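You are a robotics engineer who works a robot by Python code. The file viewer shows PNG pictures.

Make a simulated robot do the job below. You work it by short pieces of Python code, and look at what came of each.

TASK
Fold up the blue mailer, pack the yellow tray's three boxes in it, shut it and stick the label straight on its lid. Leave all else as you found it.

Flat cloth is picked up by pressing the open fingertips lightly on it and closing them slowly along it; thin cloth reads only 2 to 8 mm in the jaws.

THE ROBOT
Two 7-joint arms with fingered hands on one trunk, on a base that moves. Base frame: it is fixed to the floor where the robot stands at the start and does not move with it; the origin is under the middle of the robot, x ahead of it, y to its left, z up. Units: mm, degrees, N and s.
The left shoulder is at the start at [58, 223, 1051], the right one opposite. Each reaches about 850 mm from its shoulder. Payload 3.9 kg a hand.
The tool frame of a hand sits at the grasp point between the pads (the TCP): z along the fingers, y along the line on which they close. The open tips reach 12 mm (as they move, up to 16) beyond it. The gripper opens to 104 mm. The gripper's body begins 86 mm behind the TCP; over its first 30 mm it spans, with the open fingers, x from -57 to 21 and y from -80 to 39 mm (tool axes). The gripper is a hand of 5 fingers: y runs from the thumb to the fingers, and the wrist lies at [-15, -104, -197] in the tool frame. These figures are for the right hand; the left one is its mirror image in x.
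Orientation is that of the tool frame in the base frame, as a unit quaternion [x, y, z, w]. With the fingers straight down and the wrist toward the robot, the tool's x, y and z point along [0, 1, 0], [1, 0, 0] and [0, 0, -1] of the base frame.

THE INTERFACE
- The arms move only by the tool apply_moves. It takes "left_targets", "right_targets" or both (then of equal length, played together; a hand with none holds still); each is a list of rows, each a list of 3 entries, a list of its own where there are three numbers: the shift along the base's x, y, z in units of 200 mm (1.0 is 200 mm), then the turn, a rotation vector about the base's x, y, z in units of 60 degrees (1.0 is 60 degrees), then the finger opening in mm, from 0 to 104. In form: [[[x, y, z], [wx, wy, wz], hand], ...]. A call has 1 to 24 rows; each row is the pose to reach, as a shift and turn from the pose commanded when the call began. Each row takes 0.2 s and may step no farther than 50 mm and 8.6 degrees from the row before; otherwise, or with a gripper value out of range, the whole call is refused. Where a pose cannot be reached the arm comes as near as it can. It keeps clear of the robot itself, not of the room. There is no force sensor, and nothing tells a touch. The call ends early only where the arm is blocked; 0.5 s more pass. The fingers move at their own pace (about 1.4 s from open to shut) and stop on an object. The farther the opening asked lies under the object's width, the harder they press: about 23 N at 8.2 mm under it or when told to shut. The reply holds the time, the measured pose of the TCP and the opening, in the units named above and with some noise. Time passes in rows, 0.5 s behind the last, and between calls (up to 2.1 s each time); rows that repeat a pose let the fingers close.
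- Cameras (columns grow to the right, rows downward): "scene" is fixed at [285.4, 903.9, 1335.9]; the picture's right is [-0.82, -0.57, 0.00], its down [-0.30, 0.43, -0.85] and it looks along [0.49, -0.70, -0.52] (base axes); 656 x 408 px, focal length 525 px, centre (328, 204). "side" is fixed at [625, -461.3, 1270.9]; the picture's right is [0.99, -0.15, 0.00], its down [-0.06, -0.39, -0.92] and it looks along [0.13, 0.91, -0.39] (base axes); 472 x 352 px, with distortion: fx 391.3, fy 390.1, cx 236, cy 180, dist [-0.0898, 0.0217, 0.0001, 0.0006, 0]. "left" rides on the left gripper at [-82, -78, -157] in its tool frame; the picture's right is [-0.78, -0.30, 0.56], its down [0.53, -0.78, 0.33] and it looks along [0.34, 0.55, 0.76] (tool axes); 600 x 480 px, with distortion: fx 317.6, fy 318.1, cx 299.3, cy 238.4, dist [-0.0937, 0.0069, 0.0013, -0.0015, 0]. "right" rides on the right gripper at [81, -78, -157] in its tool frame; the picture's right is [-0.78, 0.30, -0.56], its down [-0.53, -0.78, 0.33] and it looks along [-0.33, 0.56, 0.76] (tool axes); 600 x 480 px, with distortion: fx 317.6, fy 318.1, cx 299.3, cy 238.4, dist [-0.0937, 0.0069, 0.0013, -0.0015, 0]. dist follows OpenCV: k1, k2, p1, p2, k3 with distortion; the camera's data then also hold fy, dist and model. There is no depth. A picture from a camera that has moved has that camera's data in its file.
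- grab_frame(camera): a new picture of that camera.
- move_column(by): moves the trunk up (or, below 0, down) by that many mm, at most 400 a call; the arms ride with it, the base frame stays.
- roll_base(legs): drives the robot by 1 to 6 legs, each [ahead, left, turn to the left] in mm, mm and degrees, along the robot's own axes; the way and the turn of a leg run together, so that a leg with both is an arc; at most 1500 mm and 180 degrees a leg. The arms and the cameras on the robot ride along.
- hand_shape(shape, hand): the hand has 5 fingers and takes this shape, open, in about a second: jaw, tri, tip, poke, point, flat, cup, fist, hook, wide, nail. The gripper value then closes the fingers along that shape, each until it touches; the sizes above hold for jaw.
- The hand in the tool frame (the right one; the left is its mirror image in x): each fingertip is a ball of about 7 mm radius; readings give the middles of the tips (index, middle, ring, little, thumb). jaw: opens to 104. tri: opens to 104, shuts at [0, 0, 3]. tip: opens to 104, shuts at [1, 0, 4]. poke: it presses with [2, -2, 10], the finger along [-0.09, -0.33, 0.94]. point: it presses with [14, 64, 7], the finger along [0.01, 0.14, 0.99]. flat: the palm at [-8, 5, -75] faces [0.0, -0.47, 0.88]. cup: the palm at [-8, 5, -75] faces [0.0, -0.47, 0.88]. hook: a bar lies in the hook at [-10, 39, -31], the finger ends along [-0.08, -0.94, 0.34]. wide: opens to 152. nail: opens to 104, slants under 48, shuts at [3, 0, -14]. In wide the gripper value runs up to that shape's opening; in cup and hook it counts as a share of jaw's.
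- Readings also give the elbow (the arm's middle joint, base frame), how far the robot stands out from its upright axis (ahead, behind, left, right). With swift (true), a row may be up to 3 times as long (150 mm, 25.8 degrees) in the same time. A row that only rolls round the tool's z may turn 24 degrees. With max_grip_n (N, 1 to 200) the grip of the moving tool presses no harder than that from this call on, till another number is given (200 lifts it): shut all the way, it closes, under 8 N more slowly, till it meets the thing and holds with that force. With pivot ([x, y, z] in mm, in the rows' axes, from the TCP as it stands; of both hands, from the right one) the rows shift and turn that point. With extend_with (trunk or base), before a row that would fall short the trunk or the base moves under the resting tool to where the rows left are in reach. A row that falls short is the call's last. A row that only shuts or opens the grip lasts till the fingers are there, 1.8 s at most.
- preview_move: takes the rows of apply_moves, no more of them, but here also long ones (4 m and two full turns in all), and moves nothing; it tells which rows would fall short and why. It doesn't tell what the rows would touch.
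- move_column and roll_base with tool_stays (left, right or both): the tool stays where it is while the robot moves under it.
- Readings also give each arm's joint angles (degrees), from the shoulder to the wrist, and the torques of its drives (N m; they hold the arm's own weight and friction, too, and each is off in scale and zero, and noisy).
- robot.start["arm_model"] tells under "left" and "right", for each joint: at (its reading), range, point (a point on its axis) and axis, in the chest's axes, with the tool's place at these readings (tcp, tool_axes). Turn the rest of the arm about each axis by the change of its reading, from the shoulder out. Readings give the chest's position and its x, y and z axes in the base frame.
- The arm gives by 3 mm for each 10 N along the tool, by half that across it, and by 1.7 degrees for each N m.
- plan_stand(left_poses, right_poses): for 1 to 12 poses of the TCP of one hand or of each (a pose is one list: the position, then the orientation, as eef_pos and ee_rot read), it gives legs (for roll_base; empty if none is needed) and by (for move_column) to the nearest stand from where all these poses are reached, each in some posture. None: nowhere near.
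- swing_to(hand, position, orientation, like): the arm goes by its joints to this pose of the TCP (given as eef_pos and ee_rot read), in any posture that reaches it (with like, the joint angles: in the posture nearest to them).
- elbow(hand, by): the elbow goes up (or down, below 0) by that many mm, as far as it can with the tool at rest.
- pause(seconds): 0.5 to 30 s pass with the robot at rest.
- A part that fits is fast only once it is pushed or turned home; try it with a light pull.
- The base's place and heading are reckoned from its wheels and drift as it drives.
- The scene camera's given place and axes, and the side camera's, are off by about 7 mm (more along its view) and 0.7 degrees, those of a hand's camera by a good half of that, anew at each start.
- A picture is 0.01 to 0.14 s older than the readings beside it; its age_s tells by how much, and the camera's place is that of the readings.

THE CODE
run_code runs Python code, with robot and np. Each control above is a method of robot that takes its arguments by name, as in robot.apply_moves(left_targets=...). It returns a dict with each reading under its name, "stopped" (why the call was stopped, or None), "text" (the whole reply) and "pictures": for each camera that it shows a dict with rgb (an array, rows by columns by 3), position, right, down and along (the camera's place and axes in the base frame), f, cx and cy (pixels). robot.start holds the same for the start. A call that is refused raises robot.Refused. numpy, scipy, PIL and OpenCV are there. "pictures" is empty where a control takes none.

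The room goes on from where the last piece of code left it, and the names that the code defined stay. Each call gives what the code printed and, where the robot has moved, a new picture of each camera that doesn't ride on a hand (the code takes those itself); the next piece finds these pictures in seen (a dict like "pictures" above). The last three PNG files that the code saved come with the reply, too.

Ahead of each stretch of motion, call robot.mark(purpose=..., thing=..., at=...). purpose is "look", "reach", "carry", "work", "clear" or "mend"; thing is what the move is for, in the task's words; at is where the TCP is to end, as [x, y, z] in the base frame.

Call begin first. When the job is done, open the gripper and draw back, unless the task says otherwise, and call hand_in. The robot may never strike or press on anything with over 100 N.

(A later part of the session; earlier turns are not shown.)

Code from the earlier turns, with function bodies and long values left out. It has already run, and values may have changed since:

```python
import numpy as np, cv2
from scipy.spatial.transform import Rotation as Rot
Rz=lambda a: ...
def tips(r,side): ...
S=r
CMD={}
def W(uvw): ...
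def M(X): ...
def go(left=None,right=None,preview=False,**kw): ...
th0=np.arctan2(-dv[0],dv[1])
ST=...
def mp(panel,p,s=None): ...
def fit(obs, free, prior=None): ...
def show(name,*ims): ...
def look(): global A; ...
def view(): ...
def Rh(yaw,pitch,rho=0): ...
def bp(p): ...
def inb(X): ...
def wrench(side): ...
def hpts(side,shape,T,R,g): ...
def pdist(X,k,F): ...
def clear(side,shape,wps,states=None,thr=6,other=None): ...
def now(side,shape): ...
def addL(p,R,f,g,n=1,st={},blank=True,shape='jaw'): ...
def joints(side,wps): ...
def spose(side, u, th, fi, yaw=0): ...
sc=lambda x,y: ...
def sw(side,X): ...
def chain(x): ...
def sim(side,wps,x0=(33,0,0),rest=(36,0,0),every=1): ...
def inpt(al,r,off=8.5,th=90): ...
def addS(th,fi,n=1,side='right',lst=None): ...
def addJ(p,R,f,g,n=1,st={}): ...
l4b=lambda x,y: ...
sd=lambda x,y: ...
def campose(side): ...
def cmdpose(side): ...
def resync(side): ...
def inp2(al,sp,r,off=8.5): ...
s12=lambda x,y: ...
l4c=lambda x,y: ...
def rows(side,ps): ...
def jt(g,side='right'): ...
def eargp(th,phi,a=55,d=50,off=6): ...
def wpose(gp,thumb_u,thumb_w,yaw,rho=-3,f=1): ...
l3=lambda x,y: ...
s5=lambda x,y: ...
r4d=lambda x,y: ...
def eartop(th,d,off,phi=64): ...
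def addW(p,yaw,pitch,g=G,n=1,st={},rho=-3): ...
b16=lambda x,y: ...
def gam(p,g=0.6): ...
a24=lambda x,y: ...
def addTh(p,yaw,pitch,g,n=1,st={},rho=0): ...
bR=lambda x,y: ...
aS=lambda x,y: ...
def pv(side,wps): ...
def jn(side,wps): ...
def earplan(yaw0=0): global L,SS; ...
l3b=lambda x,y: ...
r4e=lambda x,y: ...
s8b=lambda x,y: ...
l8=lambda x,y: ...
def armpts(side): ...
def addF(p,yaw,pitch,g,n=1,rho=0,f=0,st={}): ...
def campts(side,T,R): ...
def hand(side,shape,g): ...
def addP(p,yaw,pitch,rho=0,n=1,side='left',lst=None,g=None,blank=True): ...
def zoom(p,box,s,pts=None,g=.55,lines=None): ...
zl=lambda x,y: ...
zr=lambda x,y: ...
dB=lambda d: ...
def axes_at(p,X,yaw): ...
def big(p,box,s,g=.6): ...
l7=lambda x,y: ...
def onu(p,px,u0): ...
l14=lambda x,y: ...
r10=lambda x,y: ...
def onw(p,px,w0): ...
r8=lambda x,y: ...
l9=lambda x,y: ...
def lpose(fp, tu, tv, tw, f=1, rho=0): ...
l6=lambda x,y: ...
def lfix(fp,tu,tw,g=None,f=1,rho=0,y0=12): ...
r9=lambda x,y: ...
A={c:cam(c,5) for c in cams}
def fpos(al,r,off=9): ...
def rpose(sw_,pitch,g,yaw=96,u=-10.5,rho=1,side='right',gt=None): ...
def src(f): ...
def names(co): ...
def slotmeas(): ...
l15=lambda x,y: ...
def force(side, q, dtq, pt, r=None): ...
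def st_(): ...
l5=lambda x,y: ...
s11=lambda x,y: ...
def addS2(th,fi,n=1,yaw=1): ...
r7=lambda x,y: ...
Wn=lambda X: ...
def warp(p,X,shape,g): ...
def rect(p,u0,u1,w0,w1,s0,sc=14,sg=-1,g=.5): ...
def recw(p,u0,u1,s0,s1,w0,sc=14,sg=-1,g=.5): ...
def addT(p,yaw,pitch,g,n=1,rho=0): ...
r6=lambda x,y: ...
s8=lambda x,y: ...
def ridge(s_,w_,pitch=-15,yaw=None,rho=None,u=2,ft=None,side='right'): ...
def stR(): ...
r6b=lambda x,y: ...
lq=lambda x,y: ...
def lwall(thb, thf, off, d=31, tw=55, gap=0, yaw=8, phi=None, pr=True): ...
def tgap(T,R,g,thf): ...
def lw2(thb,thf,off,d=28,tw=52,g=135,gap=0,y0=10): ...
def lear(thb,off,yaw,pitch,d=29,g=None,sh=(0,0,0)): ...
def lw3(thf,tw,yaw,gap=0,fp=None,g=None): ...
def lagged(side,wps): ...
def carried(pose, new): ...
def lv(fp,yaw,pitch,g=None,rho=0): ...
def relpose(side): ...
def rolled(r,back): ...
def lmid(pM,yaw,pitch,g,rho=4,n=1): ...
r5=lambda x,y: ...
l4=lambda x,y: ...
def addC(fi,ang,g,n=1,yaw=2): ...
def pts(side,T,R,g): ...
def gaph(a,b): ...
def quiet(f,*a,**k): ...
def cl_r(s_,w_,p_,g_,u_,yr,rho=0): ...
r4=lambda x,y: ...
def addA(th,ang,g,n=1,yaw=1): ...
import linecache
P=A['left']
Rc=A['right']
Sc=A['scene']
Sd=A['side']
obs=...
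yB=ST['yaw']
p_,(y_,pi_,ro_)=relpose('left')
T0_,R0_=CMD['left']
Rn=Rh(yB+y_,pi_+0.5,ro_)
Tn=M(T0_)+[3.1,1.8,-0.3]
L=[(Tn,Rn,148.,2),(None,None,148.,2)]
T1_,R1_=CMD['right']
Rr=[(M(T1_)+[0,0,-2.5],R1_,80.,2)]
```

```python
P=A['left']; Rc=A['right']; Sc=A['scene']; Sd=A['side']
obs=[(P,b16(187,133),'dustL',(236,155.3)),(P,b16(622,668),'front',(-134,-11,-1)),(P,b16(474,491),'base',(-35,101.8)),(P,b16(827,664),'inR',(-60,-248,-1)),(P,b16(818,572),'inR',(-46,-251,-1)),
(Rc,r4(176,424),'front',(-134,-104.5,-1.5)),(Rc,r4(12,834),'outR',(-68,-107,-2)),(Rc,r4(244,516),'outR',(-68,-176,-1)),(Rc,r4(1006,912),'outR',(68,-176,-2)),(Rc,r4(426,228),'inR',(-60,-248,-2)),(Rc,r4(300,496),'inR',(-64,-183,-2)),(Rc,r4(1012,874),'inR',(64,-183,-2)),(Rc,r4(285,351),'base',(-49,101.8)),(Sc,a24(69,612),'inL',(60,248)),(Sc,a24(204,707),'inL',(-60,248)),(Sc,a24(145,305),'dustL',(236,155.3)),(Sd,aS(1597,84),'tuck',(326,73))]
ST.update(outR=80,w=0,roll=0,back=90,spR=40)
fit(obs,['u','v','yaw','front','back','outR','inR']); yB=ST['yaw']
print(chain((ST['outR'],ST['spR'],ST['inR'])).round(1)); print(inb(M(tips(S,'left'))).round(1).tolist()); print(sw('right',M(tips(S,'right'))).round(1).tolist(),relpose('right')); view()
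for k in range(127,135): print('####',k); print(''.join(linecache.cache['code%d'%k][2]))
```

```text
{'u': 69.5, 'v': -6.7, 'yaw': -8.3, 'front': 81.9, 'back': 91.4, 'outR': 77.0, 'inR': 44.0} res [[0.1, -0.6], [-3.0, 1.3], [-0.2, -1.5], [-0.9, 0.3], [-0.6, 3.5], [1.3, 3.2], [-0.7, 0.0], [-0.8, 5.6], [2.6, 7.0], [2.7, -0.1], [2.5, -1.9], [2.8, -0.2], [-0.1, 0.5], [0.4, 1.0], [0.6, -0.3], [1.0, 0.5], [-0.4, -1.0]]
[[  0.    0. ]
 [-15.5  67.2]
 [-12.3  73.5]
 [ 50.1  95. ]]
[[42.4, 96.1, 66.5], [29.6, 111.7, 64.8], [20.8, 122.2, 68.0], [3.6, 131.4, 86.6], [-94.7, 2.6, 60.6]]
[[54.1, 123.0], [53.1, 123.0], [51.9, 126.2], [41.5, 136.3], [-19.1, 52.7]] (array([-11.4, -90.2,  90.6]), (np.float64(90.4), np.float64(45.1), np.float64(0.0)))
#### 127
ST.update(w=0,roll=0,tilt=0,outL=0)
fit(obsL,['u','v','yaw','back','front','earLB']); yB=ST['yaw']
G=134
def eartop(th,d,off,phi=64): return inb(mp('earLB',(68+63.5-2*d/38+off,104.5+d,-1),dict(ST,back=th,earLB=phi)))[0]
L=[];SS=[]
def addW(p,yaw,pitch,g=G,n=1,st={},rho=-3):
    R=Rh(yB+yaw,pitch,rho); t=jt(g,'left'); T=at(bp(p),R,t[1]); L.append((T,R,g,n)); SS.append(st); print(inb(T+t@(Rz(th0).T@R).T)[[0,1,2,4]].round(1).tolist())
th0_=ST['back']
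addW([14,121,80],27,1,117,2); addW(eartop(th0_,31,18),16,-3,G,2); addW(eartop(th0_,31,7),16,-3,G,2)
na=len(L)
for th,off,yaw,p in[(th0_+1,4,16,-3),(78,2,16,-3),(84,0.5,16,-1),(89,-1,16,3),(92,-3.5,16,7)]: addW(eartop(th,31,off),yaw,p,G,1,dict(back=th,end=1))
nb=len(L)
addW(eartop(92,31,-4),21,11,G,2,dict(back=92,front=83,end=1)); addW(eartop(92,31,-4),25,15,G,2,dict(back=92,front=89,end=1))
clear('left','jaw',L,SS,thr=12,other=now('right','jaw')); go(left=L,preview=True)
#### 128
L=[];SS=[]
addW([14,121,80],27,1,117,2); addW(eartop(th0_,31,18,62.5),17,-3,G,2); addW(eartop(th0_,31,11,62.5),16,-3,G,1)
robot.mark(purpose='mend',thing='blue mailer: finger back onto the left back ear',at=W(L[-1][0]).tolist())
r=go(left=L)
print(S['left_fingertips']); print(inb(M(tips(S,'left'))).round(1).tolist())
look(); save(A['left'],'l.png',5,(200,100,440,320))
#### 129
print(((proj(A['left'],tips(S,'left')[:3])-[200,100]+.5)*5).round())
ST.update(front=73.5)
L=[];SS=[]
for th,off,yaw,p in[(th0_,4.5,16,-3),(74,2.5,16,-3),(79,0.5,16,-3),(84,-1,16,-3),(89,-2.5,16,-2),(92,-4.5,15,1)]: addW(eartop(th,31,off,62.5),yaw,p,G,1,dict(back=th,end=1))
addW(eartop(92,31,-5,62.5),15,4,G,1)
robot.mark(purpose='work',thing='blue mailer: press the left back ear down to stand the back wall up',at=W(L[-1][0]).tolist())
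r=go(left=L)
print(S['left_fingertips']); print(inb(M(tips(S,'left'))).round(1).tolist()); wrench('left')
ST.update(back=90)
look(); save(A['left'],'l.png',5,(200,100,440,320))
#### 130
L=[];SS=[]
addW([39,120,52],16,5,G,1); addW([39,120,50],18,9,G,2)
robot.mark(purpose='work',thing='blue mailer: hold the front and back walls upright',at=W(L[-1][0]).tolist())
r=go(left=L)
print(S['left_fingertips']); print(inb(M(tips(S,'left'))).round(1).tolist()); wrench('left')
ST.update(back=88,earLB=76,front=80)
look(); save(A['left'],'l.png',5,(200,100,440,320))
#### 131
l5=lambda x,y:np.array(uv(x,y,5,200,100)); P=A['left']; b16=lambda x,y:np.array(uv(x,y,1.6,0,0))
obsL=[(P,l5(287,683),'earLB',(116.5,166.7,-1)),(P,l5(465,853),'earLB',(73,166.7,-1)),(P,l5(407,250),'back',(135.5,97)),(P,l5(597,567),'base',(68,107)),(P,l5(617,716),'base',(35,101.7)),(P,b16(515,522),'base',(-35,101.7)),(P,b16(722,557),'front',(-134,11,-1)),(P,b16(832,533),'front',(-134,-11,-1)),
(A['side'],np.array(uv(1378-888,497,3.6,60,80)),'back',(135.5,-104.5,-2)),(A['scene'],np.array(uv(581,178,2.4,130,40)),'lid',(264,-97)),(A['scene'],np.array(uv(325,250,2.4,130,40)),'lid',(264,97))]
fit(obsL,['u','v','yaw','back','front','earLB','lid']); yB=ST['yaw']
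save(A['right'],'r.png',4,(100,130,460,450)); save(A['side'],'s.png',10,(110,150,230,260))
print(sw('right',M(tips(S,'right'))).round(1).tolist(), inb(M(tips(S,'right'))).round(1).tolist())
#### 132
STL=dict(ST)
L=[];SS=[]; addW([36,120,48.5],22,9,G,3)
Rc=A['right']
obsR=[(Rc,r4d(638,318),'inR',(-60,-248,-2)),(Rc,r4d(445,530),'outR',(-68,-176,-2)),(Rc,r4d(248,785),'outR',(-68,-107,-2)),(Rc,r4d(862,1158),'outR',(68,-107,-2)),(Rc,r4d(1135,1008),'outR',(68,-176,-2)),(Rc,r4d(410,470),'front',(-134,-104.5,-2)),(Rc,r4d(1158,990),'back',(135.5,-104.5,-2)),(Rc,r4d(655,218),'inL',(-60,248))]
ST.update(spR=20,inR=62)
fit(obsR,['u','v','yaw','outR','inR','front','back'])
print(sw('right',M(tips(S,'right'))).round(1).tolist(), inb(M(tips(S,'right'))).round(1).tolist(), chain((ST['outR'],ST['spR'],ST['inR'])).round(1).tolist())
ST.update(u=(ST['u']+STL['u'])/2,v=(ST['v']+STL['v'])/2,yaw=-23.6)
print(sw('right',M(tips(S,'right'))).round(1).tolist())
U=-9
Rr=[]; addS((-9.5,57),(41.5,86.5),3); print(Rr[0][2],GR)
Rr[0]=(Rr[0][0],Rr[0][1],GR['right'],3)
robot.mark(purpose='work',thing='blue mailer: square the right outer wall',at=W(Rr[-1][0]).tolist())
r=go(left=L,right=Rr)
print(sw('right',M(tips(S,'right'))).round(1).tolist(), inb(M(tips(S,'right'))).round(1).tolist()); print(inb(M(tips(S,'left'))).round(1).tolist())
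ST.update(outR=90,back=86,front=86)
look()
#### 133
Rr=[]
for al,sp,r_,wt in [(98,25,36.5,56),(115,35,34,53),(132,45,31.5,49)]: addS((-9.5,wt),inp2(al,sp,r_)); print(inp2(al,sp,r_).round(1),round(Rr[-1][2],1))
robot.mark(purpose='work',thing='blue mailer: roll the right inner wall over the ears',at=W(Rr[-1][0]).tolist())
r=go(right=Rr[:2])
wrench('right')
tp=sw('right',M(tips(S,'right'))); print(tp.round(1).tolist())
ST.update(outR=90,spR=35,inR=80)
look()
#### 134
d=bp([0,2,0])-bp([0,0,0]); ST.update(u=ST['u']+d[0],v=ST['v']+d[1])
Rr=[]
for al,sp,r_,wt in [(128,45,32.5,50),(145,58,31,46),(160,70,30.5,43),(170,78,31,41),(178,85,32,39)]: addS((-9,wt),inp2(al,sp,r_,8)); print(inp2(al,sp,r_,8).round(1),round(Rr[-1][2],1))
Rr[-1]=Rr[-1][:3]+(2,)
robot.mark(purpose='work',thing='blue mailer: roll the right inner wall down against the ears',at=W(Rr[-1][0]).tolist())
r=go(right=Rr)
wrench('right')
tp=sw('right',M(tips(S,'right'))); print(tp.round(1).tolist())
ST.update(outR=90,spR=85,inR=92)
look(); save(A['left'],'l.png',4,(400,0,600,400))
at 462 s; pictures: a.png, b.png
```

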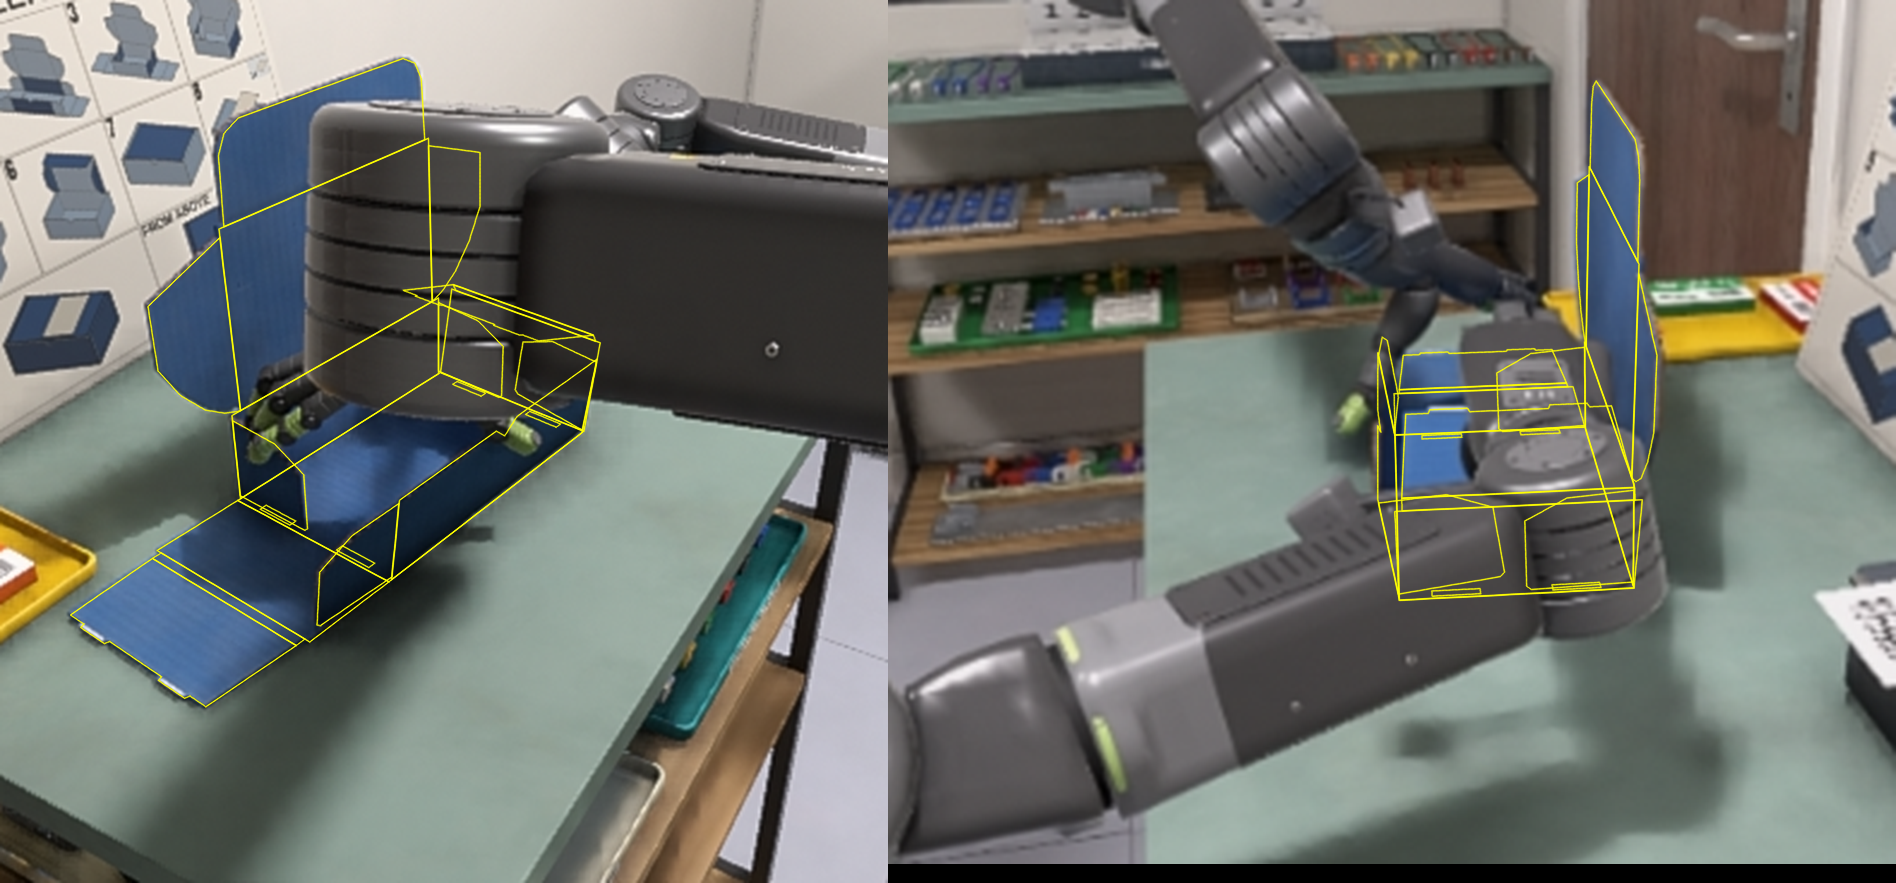

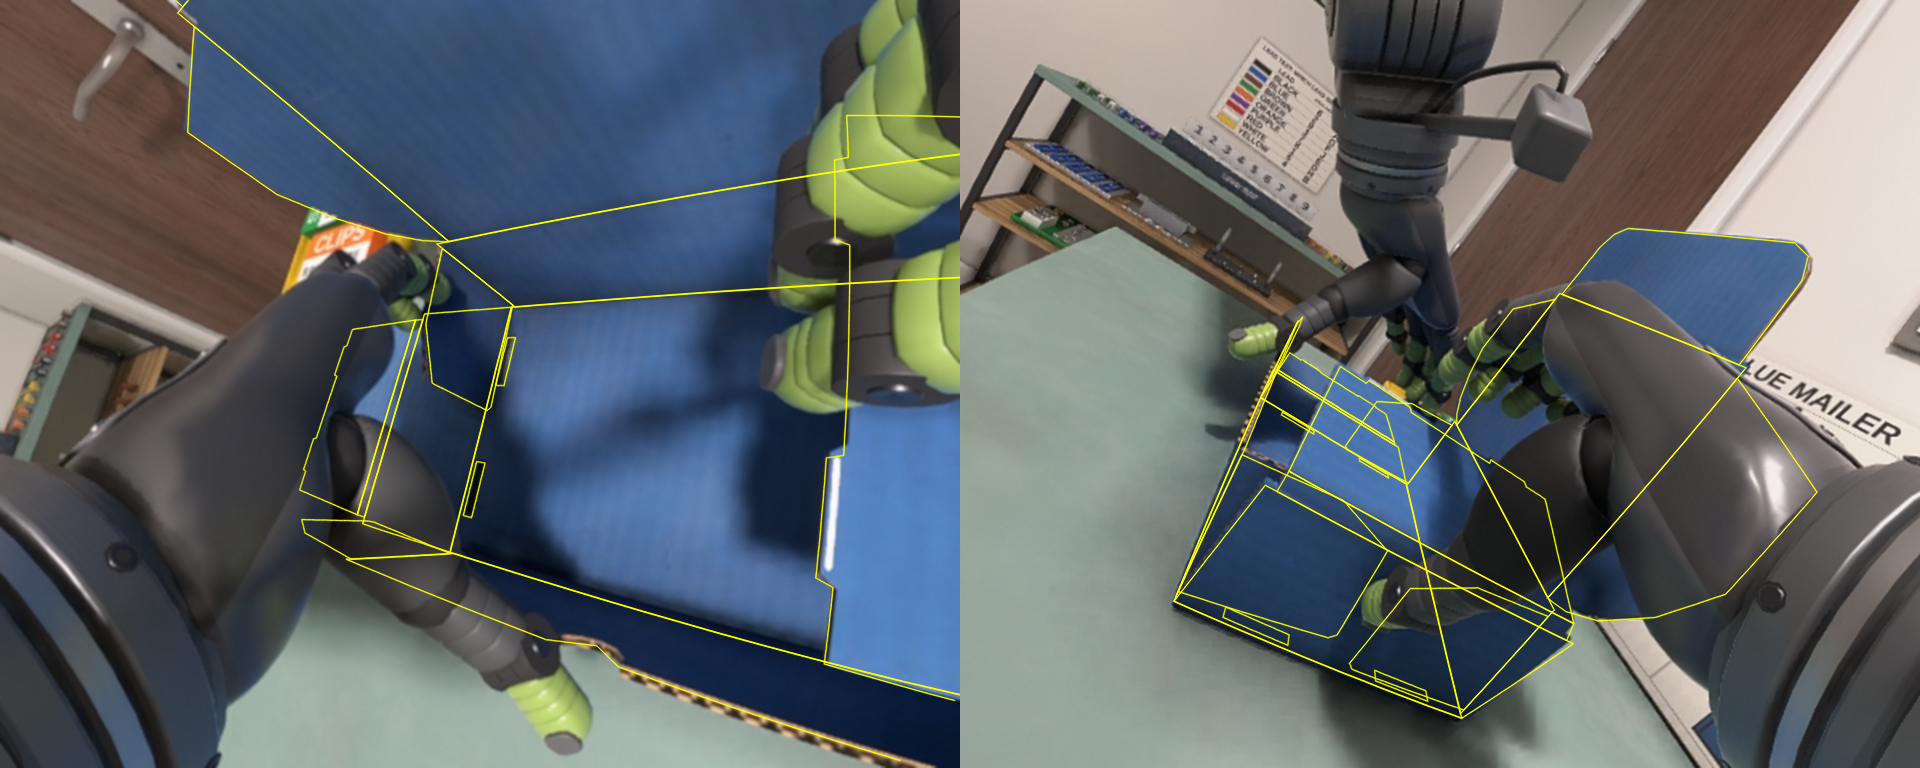

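```python
U=-5; Rr=[]
addA((-11,57),45,71,1); addA((-9.5,57),45,62,2); Rr.append((None,None,62.,3))
robot.mark(purpose='work',thing='blue mailer right side wall',at=[float(x) for x in W(Rr[-2][0])])
go(right=Rr); ST.update(outR=86); look()
print(inb(M(tips(S,'left'))).round(1).tolist()); print(sw('right',M(tips(S,'right'))).round(1).tolist(),np.round(S['right_fingertips'],1).tolist())
show('l.png',zoom(A['right'],(130,170,410,450),4))
```

```text
71.0 [[49.2, 119.3], [50.0, 118.8], [48.1, 122.3], [-11.0, 58.0]]
62.0 [[44.4, 112.9], [45.1, 112.5], [43.2, 115.9], [-9.5, 58.0]]
left tcp [48.95 49.59 48.91] err [ 0.01 -1.19  2.36] 0.7deg g 147.1 q [  91.   14. -107.   90.   51.  -87.  112.] tq [16.15, -0.44, 5.07, -0.68, 0.02, 0.3, -0.21]
   tips [[125.1, 83.3, 65.8], [114.7, 97.4, 64.0], [107.5, 111.3, 67.5], [92.8, 124.0, 87.0], [-22.5, 10.1, 59.3]]
right tcp [ 52.67 -95.85  86.51] err [ 1.74  0.39 -0.3 ] 0.7deg g 79.7 q [ 43.  29. -31.  68. 121. -70. -82.] tq [15.99, 2.97, 4.38, 5.78, 1.45, 0.23, 0.09]
   tips [[50.7, -62.0, 112.9], [67.9, -63.3, 116.1], [83.7, -70.5, 115.8], [96.8, -81.2, 126.2], [48.1, -124.0, 52.5]]
  >> right joints allow a turn about the tool's z of: [50.0, -100.0]
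[[42.1, 97.1, 65.8], [29.7, 109.6, 64.0], [20.6, 122.3, 67.5], [4.2, 132.7, 87.0], [-93.5, 3.4, 59.3]]
[[49.6, 113.9], [50.8, 117.1], [45.9, 116.8], [37.3, 127.2], [-12.1, 53.5]] [[6.3, 42.2, 5.3], [-10.9, 45.1, 3.7], [-27.5, 41.3, 0.2], [-41.9, 42.5, -13.4], [0.9, -44.2, 3.5]]
at 465 s; pictures: scene, side, a.png, b.png, l.png
```

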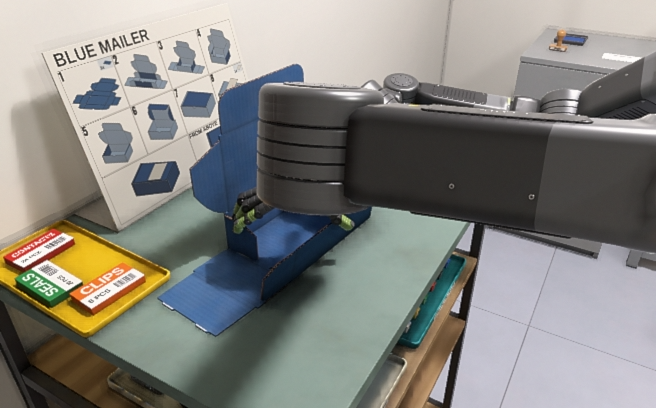

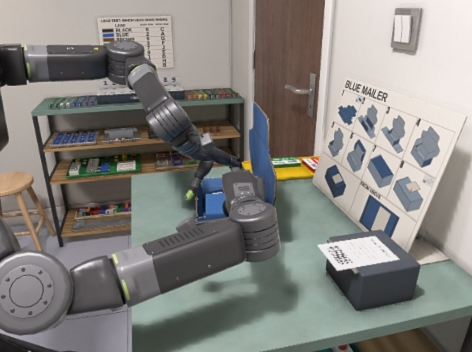

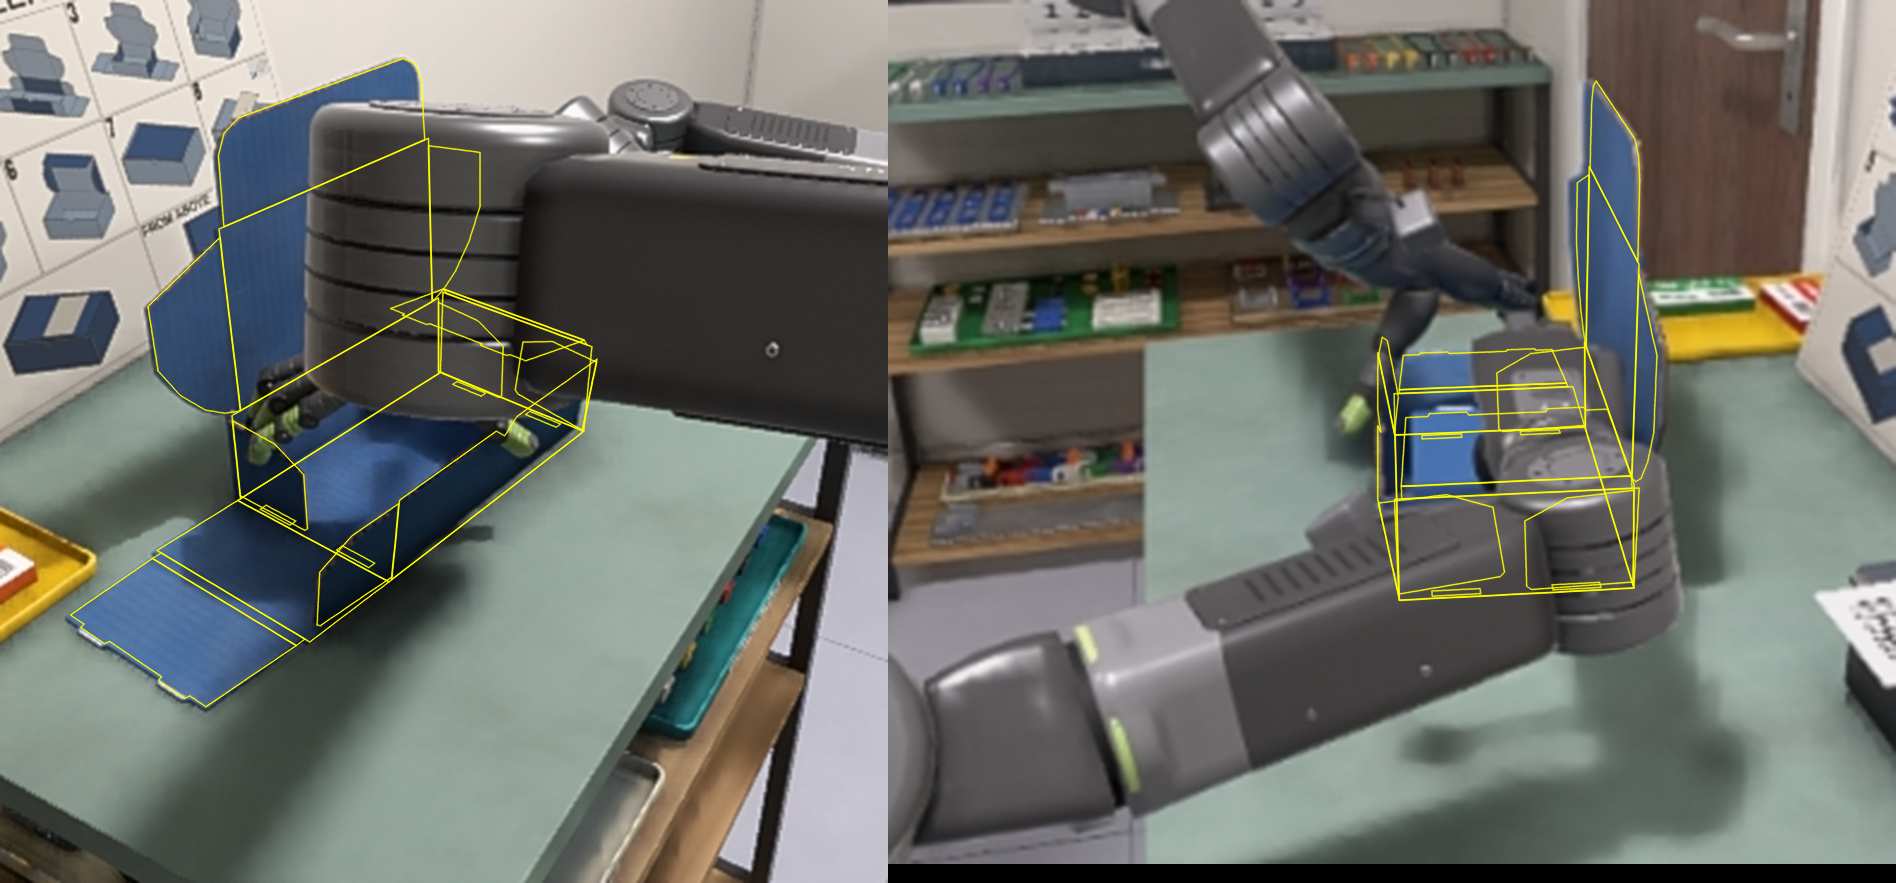

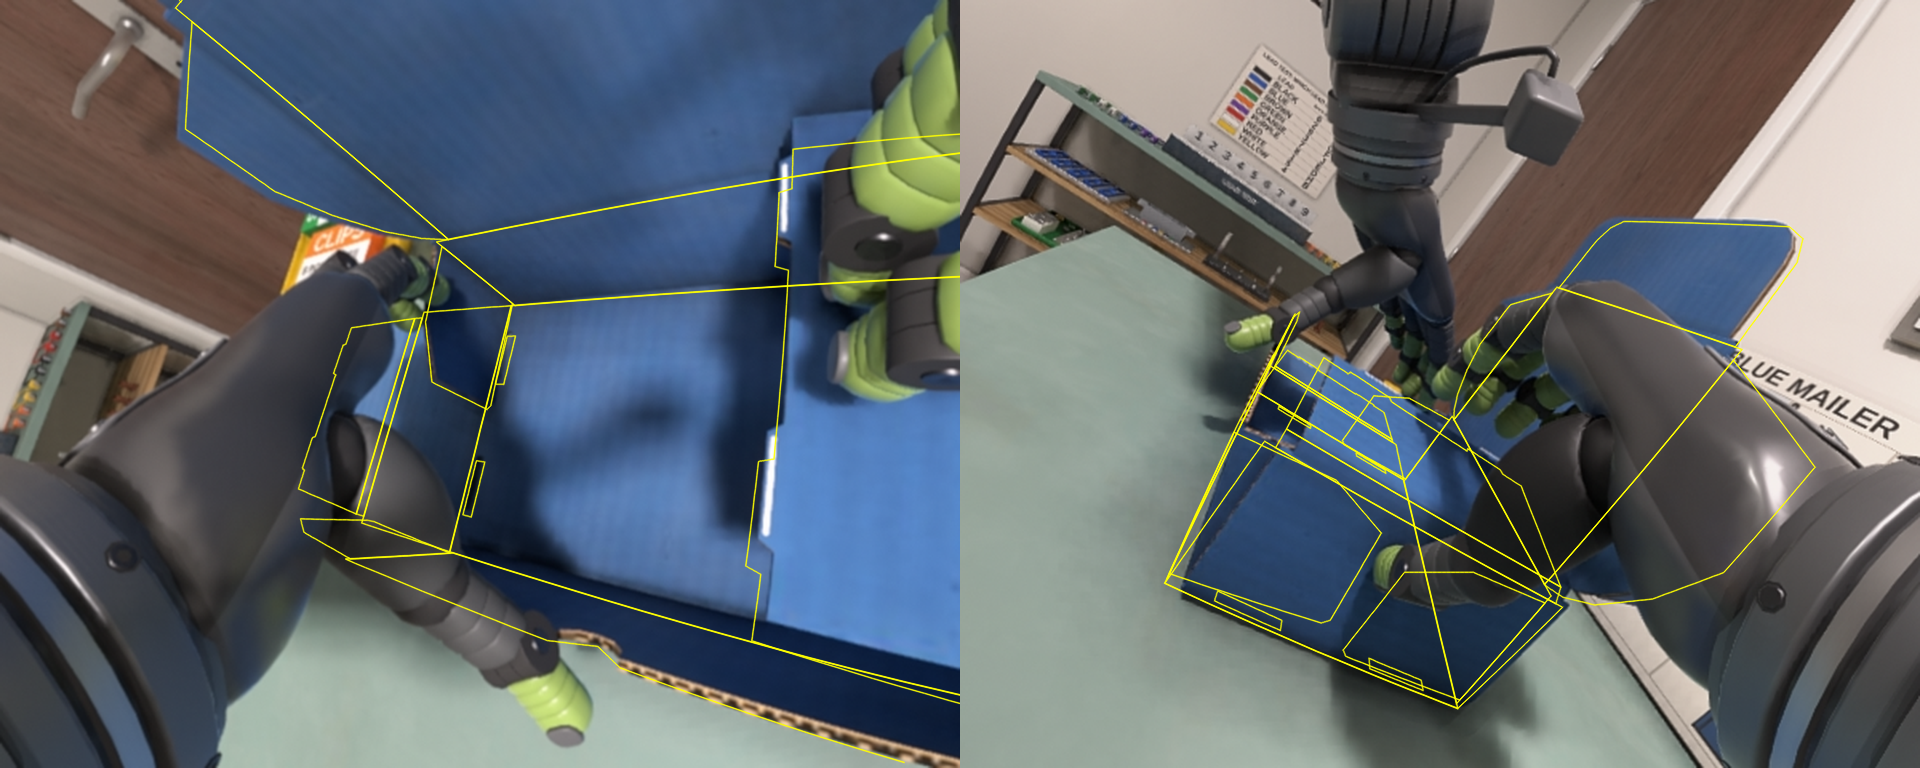

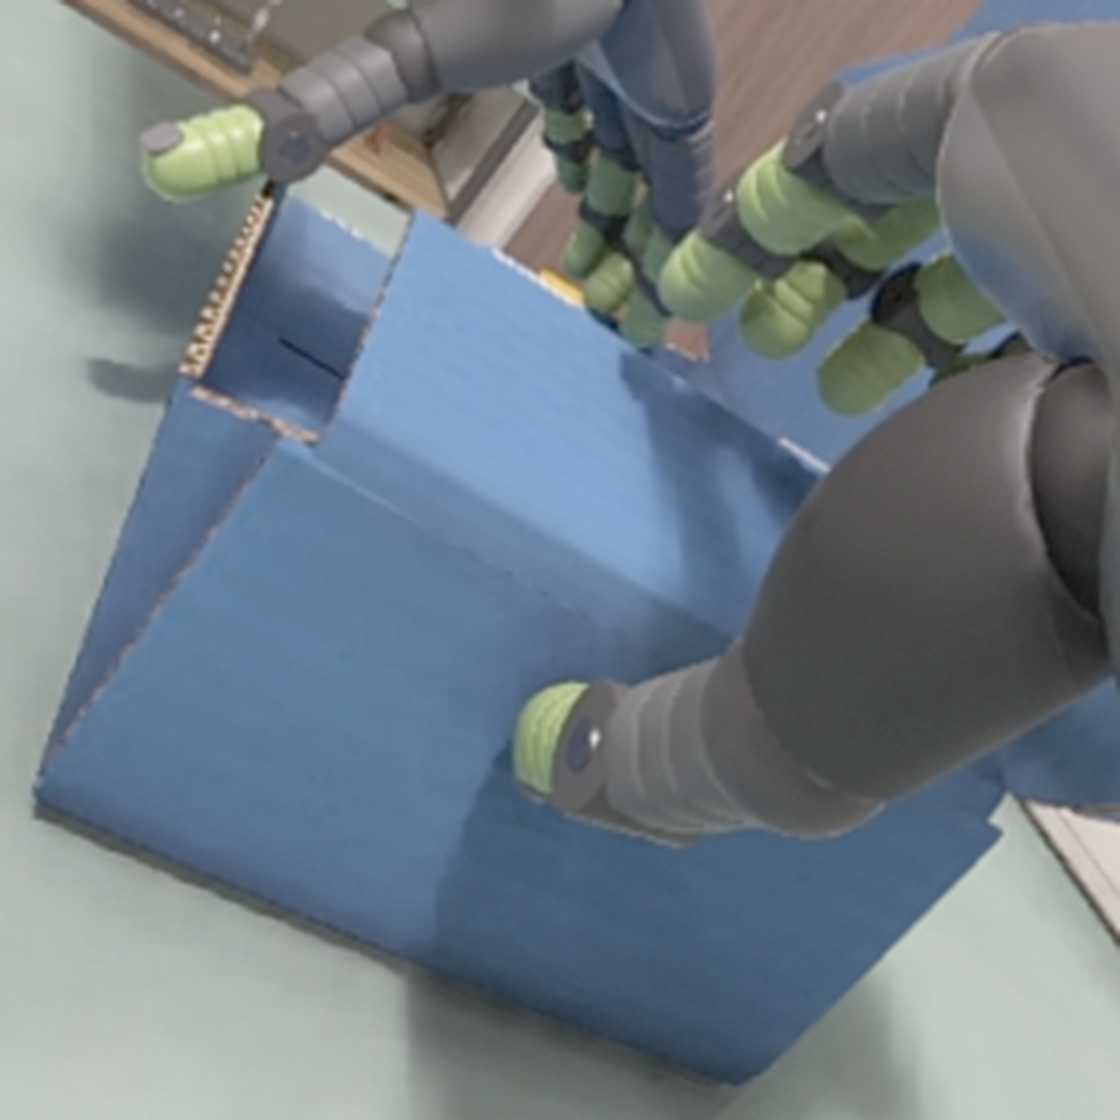

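```python
P=A['left']; Rc=A['right']; Sc=A['scene']; Sd=A['side']
obs=[(P,b16(178,138),'dustL',(236,155.3)),(P,b16(618,657),'front',(-134,-11,-1)),(P,b16(474,489),'base',(-35,101.8)),(P,b16(766,620),'inR',(-60,-248,-1)),(P,b16(759,537),'inR',(-46,-251,-1)),(P,b16(793,118),'inR',(60,-248,-1)),
(Rc,r4(182,376),'front',(-134,-104.5,-1.5)),(Rc,r4(33,800),'outR',(-68,-107,-2)),(Rc,r4(742,1084),'outR',(68,-107,-2)),(Rc,r4(282,436),'outR',(-68,-176,-1)),(Rc,r4(1003,832),'outR',(68,-176,-2)),(Rc,r4(415,210),'inR',(-60,-248,-2)),(Rc,r4(280,341),'base',(-49,101.8)),(Sc,a24(66,619),'inL',(60,248)),(Sc,a24(205,712),'inL',(-60,248)),(Sc,a24(145,307),'dustL',(236,155.3)),(Sd,aS(1590,84),'tuck',(326,73))]
ST.update(outR=85,w=0,roll=0,back=91,spR=40)
fit(obs,['u','v','yaw','front','back','outR','inR']); yB=ST['yaw']
print(chain((ST['outR'],ST['spR'],ST['inR'])).round(1)); print(inb(M(tips(S,'left'))).round(1).tolist()); print(inb(M(tips(S,'right'))).round(1).tolist(),sw('right',M(tips(S,'right'))).round(1).tolist(),relpose('right')); view()
```

```text
{'u': 73.7, 'v': -4.4, 'yaw': -7.1, 'front': 80.3, 'back': 92.7, 'outR': 83.4, 'inR': 42.3} res [[0.2, -0.2], [-1.0, 2.1], [-2.0, -3.3], [0.1, -0.2], [-0.9, 2.9], [-0.9, 1.0], [1.9, 4.5], [-1.0, -0.3], [0.9, 1.5], [-0.7, 5.5], [2.0, 6.2], [4.4, -1.5], [0.5, -0.4], [-0.3, -0.0], [-0.2, -1.2], [0.0, 1.4], [-0.1, -1.3]]
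[[ 0.   0. ]
 [-7.9 68.5]
 [-4.  74.4]
 [59.9 90.6]]
[[40.2, 93.4, 65.8], [28.0, 106.1, 64.0], [19.2, 119.0, 67.5], [3.0, 129.7, 87.0], [-97.3, 2.4, 59.3]]
[[-15.7, -60.0, 112.9], [1.5, -59.2, 116.1], [18.1, -64.4, 115.8], [32.5, -73.3, 126.2], [-10.5, -121.8, 52.5]] [[47.0, 113.9], [47.8, 117.1], [42.6, 116.8], [33.7, 127.2], [-14.8, 53.5]] (array([-11.2, -94. ,  86.8]), (np.float64(89.8), np.float64(46.2), np.float64(0.0)))
at 465 s; pictures: a.png, b.png
```

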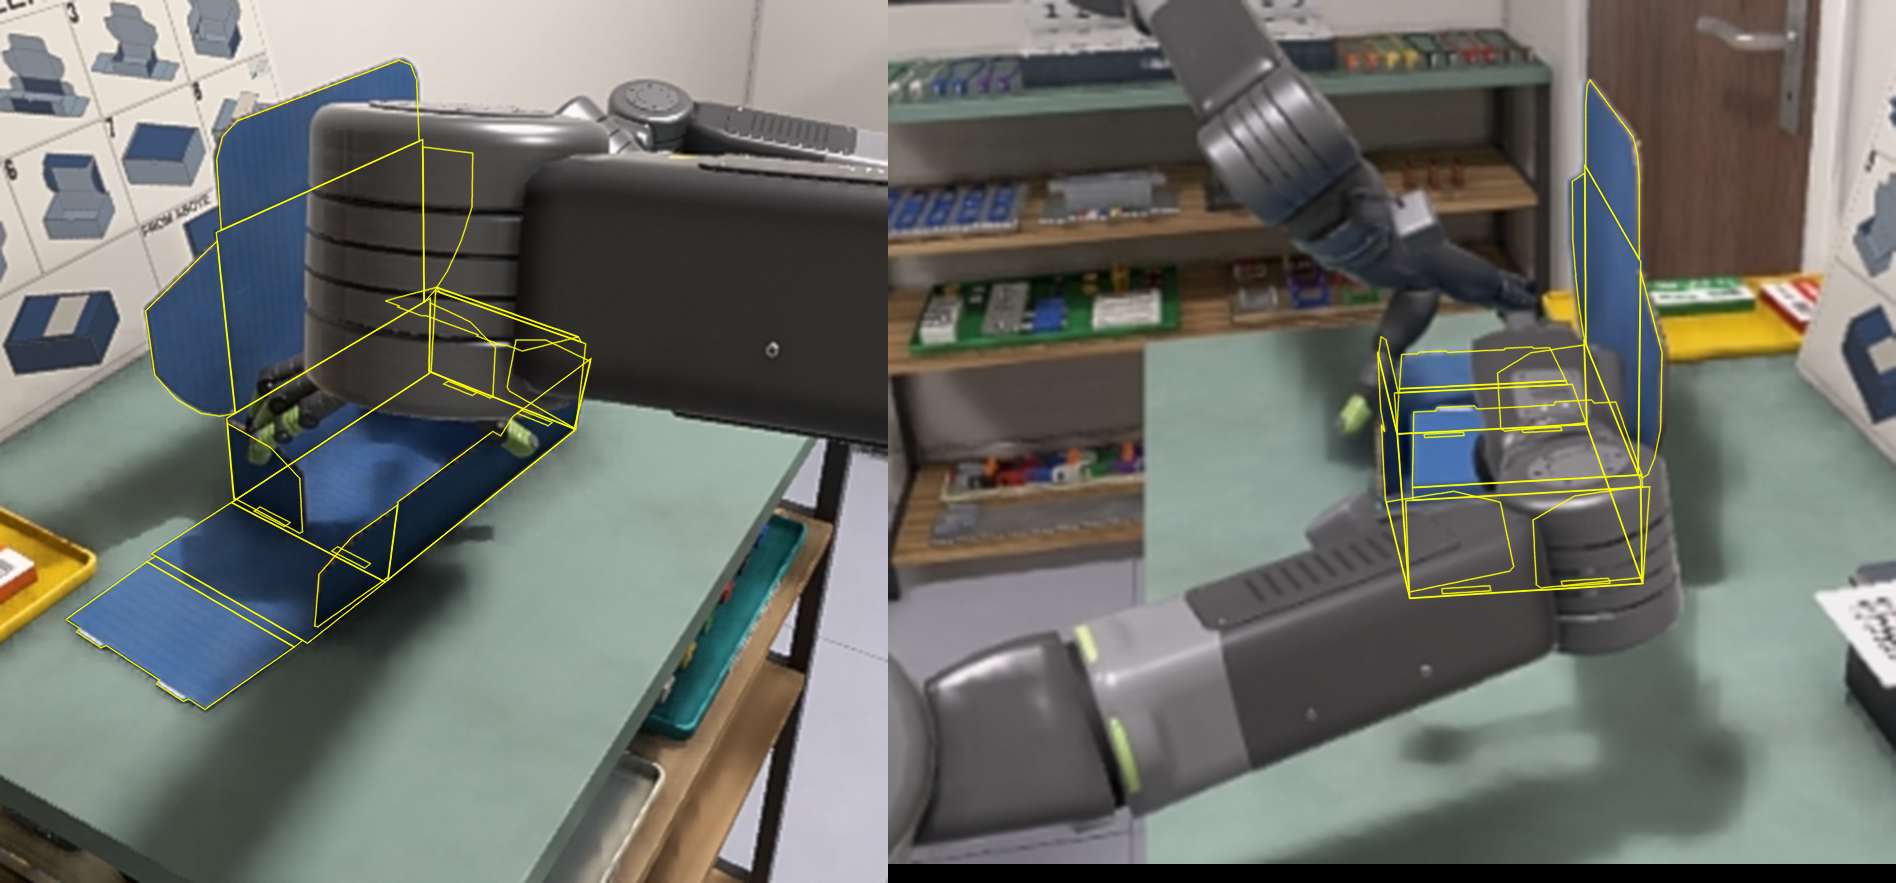

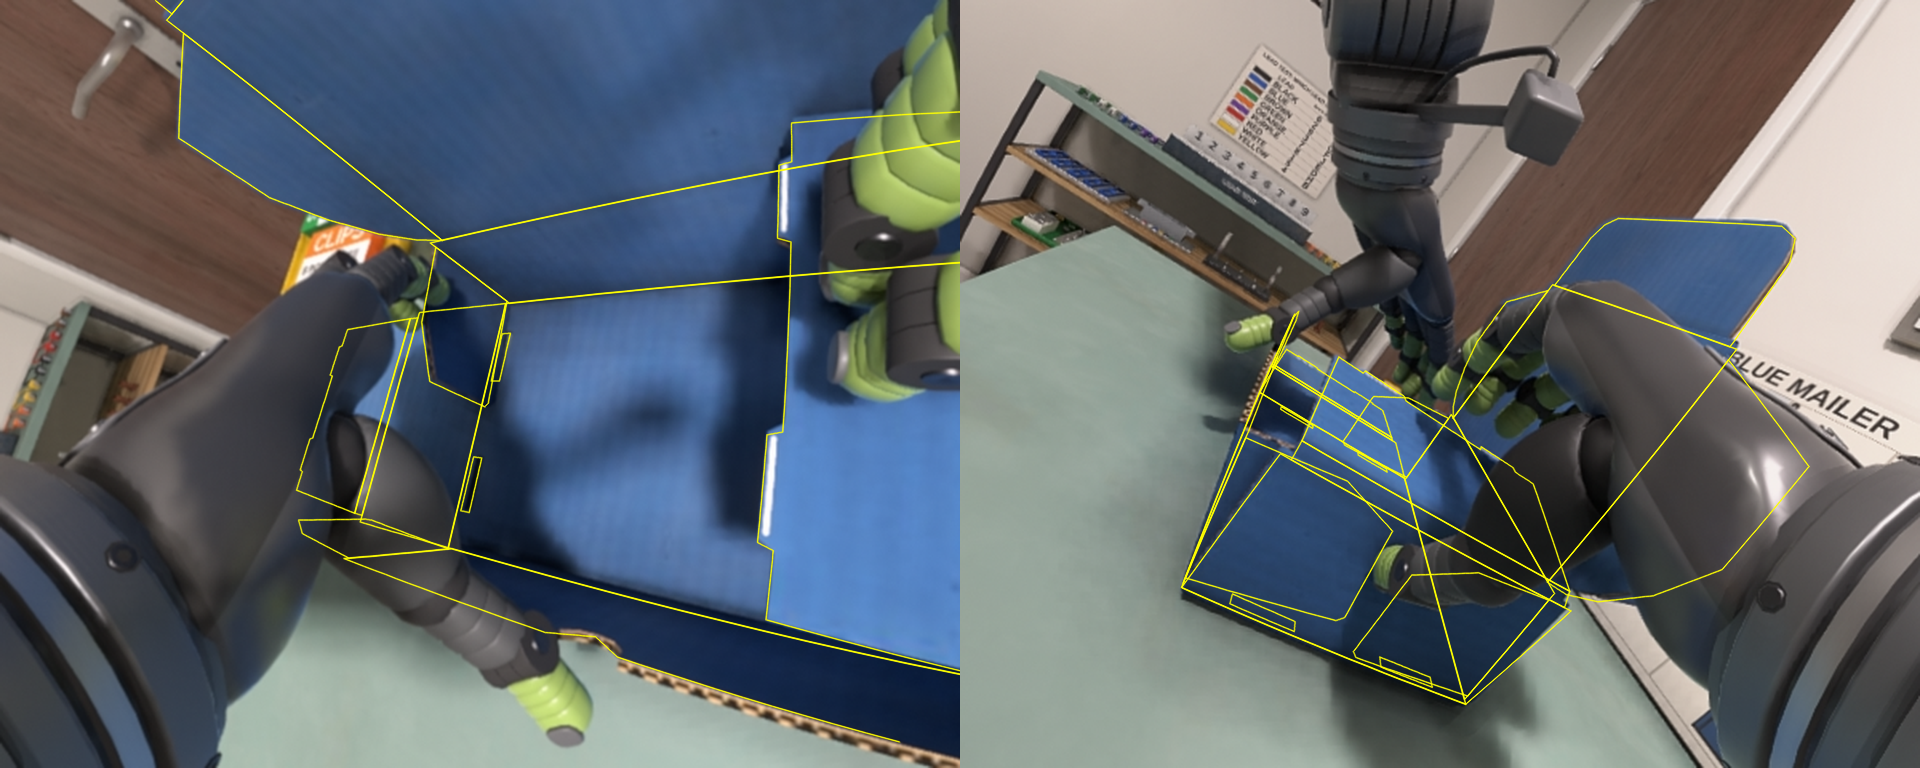

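```python
ST.update(u=ST['u']-7.5,v=ST['v']-1.0,yaw=ST['yaw']-2.2); yB=ST['yaw']; U=-10.5; Rr=[]
print(relpose('right'))
addA((-9.5,56),36,58,2,yaw=0); addA((-9,55),26,54,2,yaw=0); addA((-9,55),22,52,2,yaw=0)
robot.mark(purpose='work',thing='blue mailer right inner wall',at=[float(x) for x in W(Rr[-1][0])])
go(right=Rr); ST.update(outR=88,spR=40,inR=55); look()
print(inb(M(tips(S,'left'))).round(1).tolist()); print(sw('right',M(tips(S,'right'))).round(1).tolist(),np.round(S['right_fingertips'],1).tolist())
show('l.png',zoom(A['right'],(130,170,410,450),4))
```

```text
(array([ -0.3, -92.1,  86.8]), (np.float64(92.0), np.float64(46.2), np.float64(0.0)))
58.0 [[49.2, 100.4], [49.6, 99.9], [47.9, 103.7], [-9.5, 57.0]]
54.0 [[52.8, 86.7], [53.0, 86.3], [52.1, 90.3], [-9.0, 56.0]]
52.0 [[52.9, 81.6], [53.1, 81.1], [52.5, 85.2], [-9.0, 56.0]]
left tcp [48.97 49.89 48.81] err [ 0.04 -0.89  2.26] 0.7deg g 147.0 q [  91.   14. -107.   90.   51.  -87.  112.] tq [15.77, -0.43, 5.27, -0.73, 0.11, 0.4, -0.2]
   tips [[124.8, 83.0, 65.8], [113.9, 99.0, 64.2], [101.6, 108.7, 62.6], [88.3, 120.5, 81.4], [-24.2, 10.7, 59.2]]
right tcp [ 42.06 -88.52  70.01] err [ 0.13 -0.22 -0.73] 0.4deg g 52.9 q [ 51.  34. -45.  80. 103. -63. -60.] tq [15.63, 3.22, 4.9, 5.07, 0.75, 0.64, 0.14]
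   tips [[41.9, -56.2, 78.8], [58.1, -59.0, 80.2], [74.8, -62.4, 83.7], [88.4, -66.7, 95.2], [37.1, -119.4, 53.5]]
  >> right joints allow a turn about the tool's z of: [210.0, -120.0]
[[43.5, 96.7, 65.8], [30.2, 110.7, 64.2], [16.5, 118.3, 62.6], [1.4, 127.8, 81.4], [-91.8, 1.2, 59.2]]
[[52.9, 79.8], [52.8, 81.2], [52.2, 84.7], [50.1, 96.2], [-10.2, 54.5]] [[5.5, 32.8, 4.3], [-11.0, 33.2, 3.1], [-28.0, 34.0, -0.3], [-42.2, 36.6, -11.6], [-0.1, -35.2, 3.0]]
at 467 s; pictures: scene, side, a.png, b.png, l.png
```

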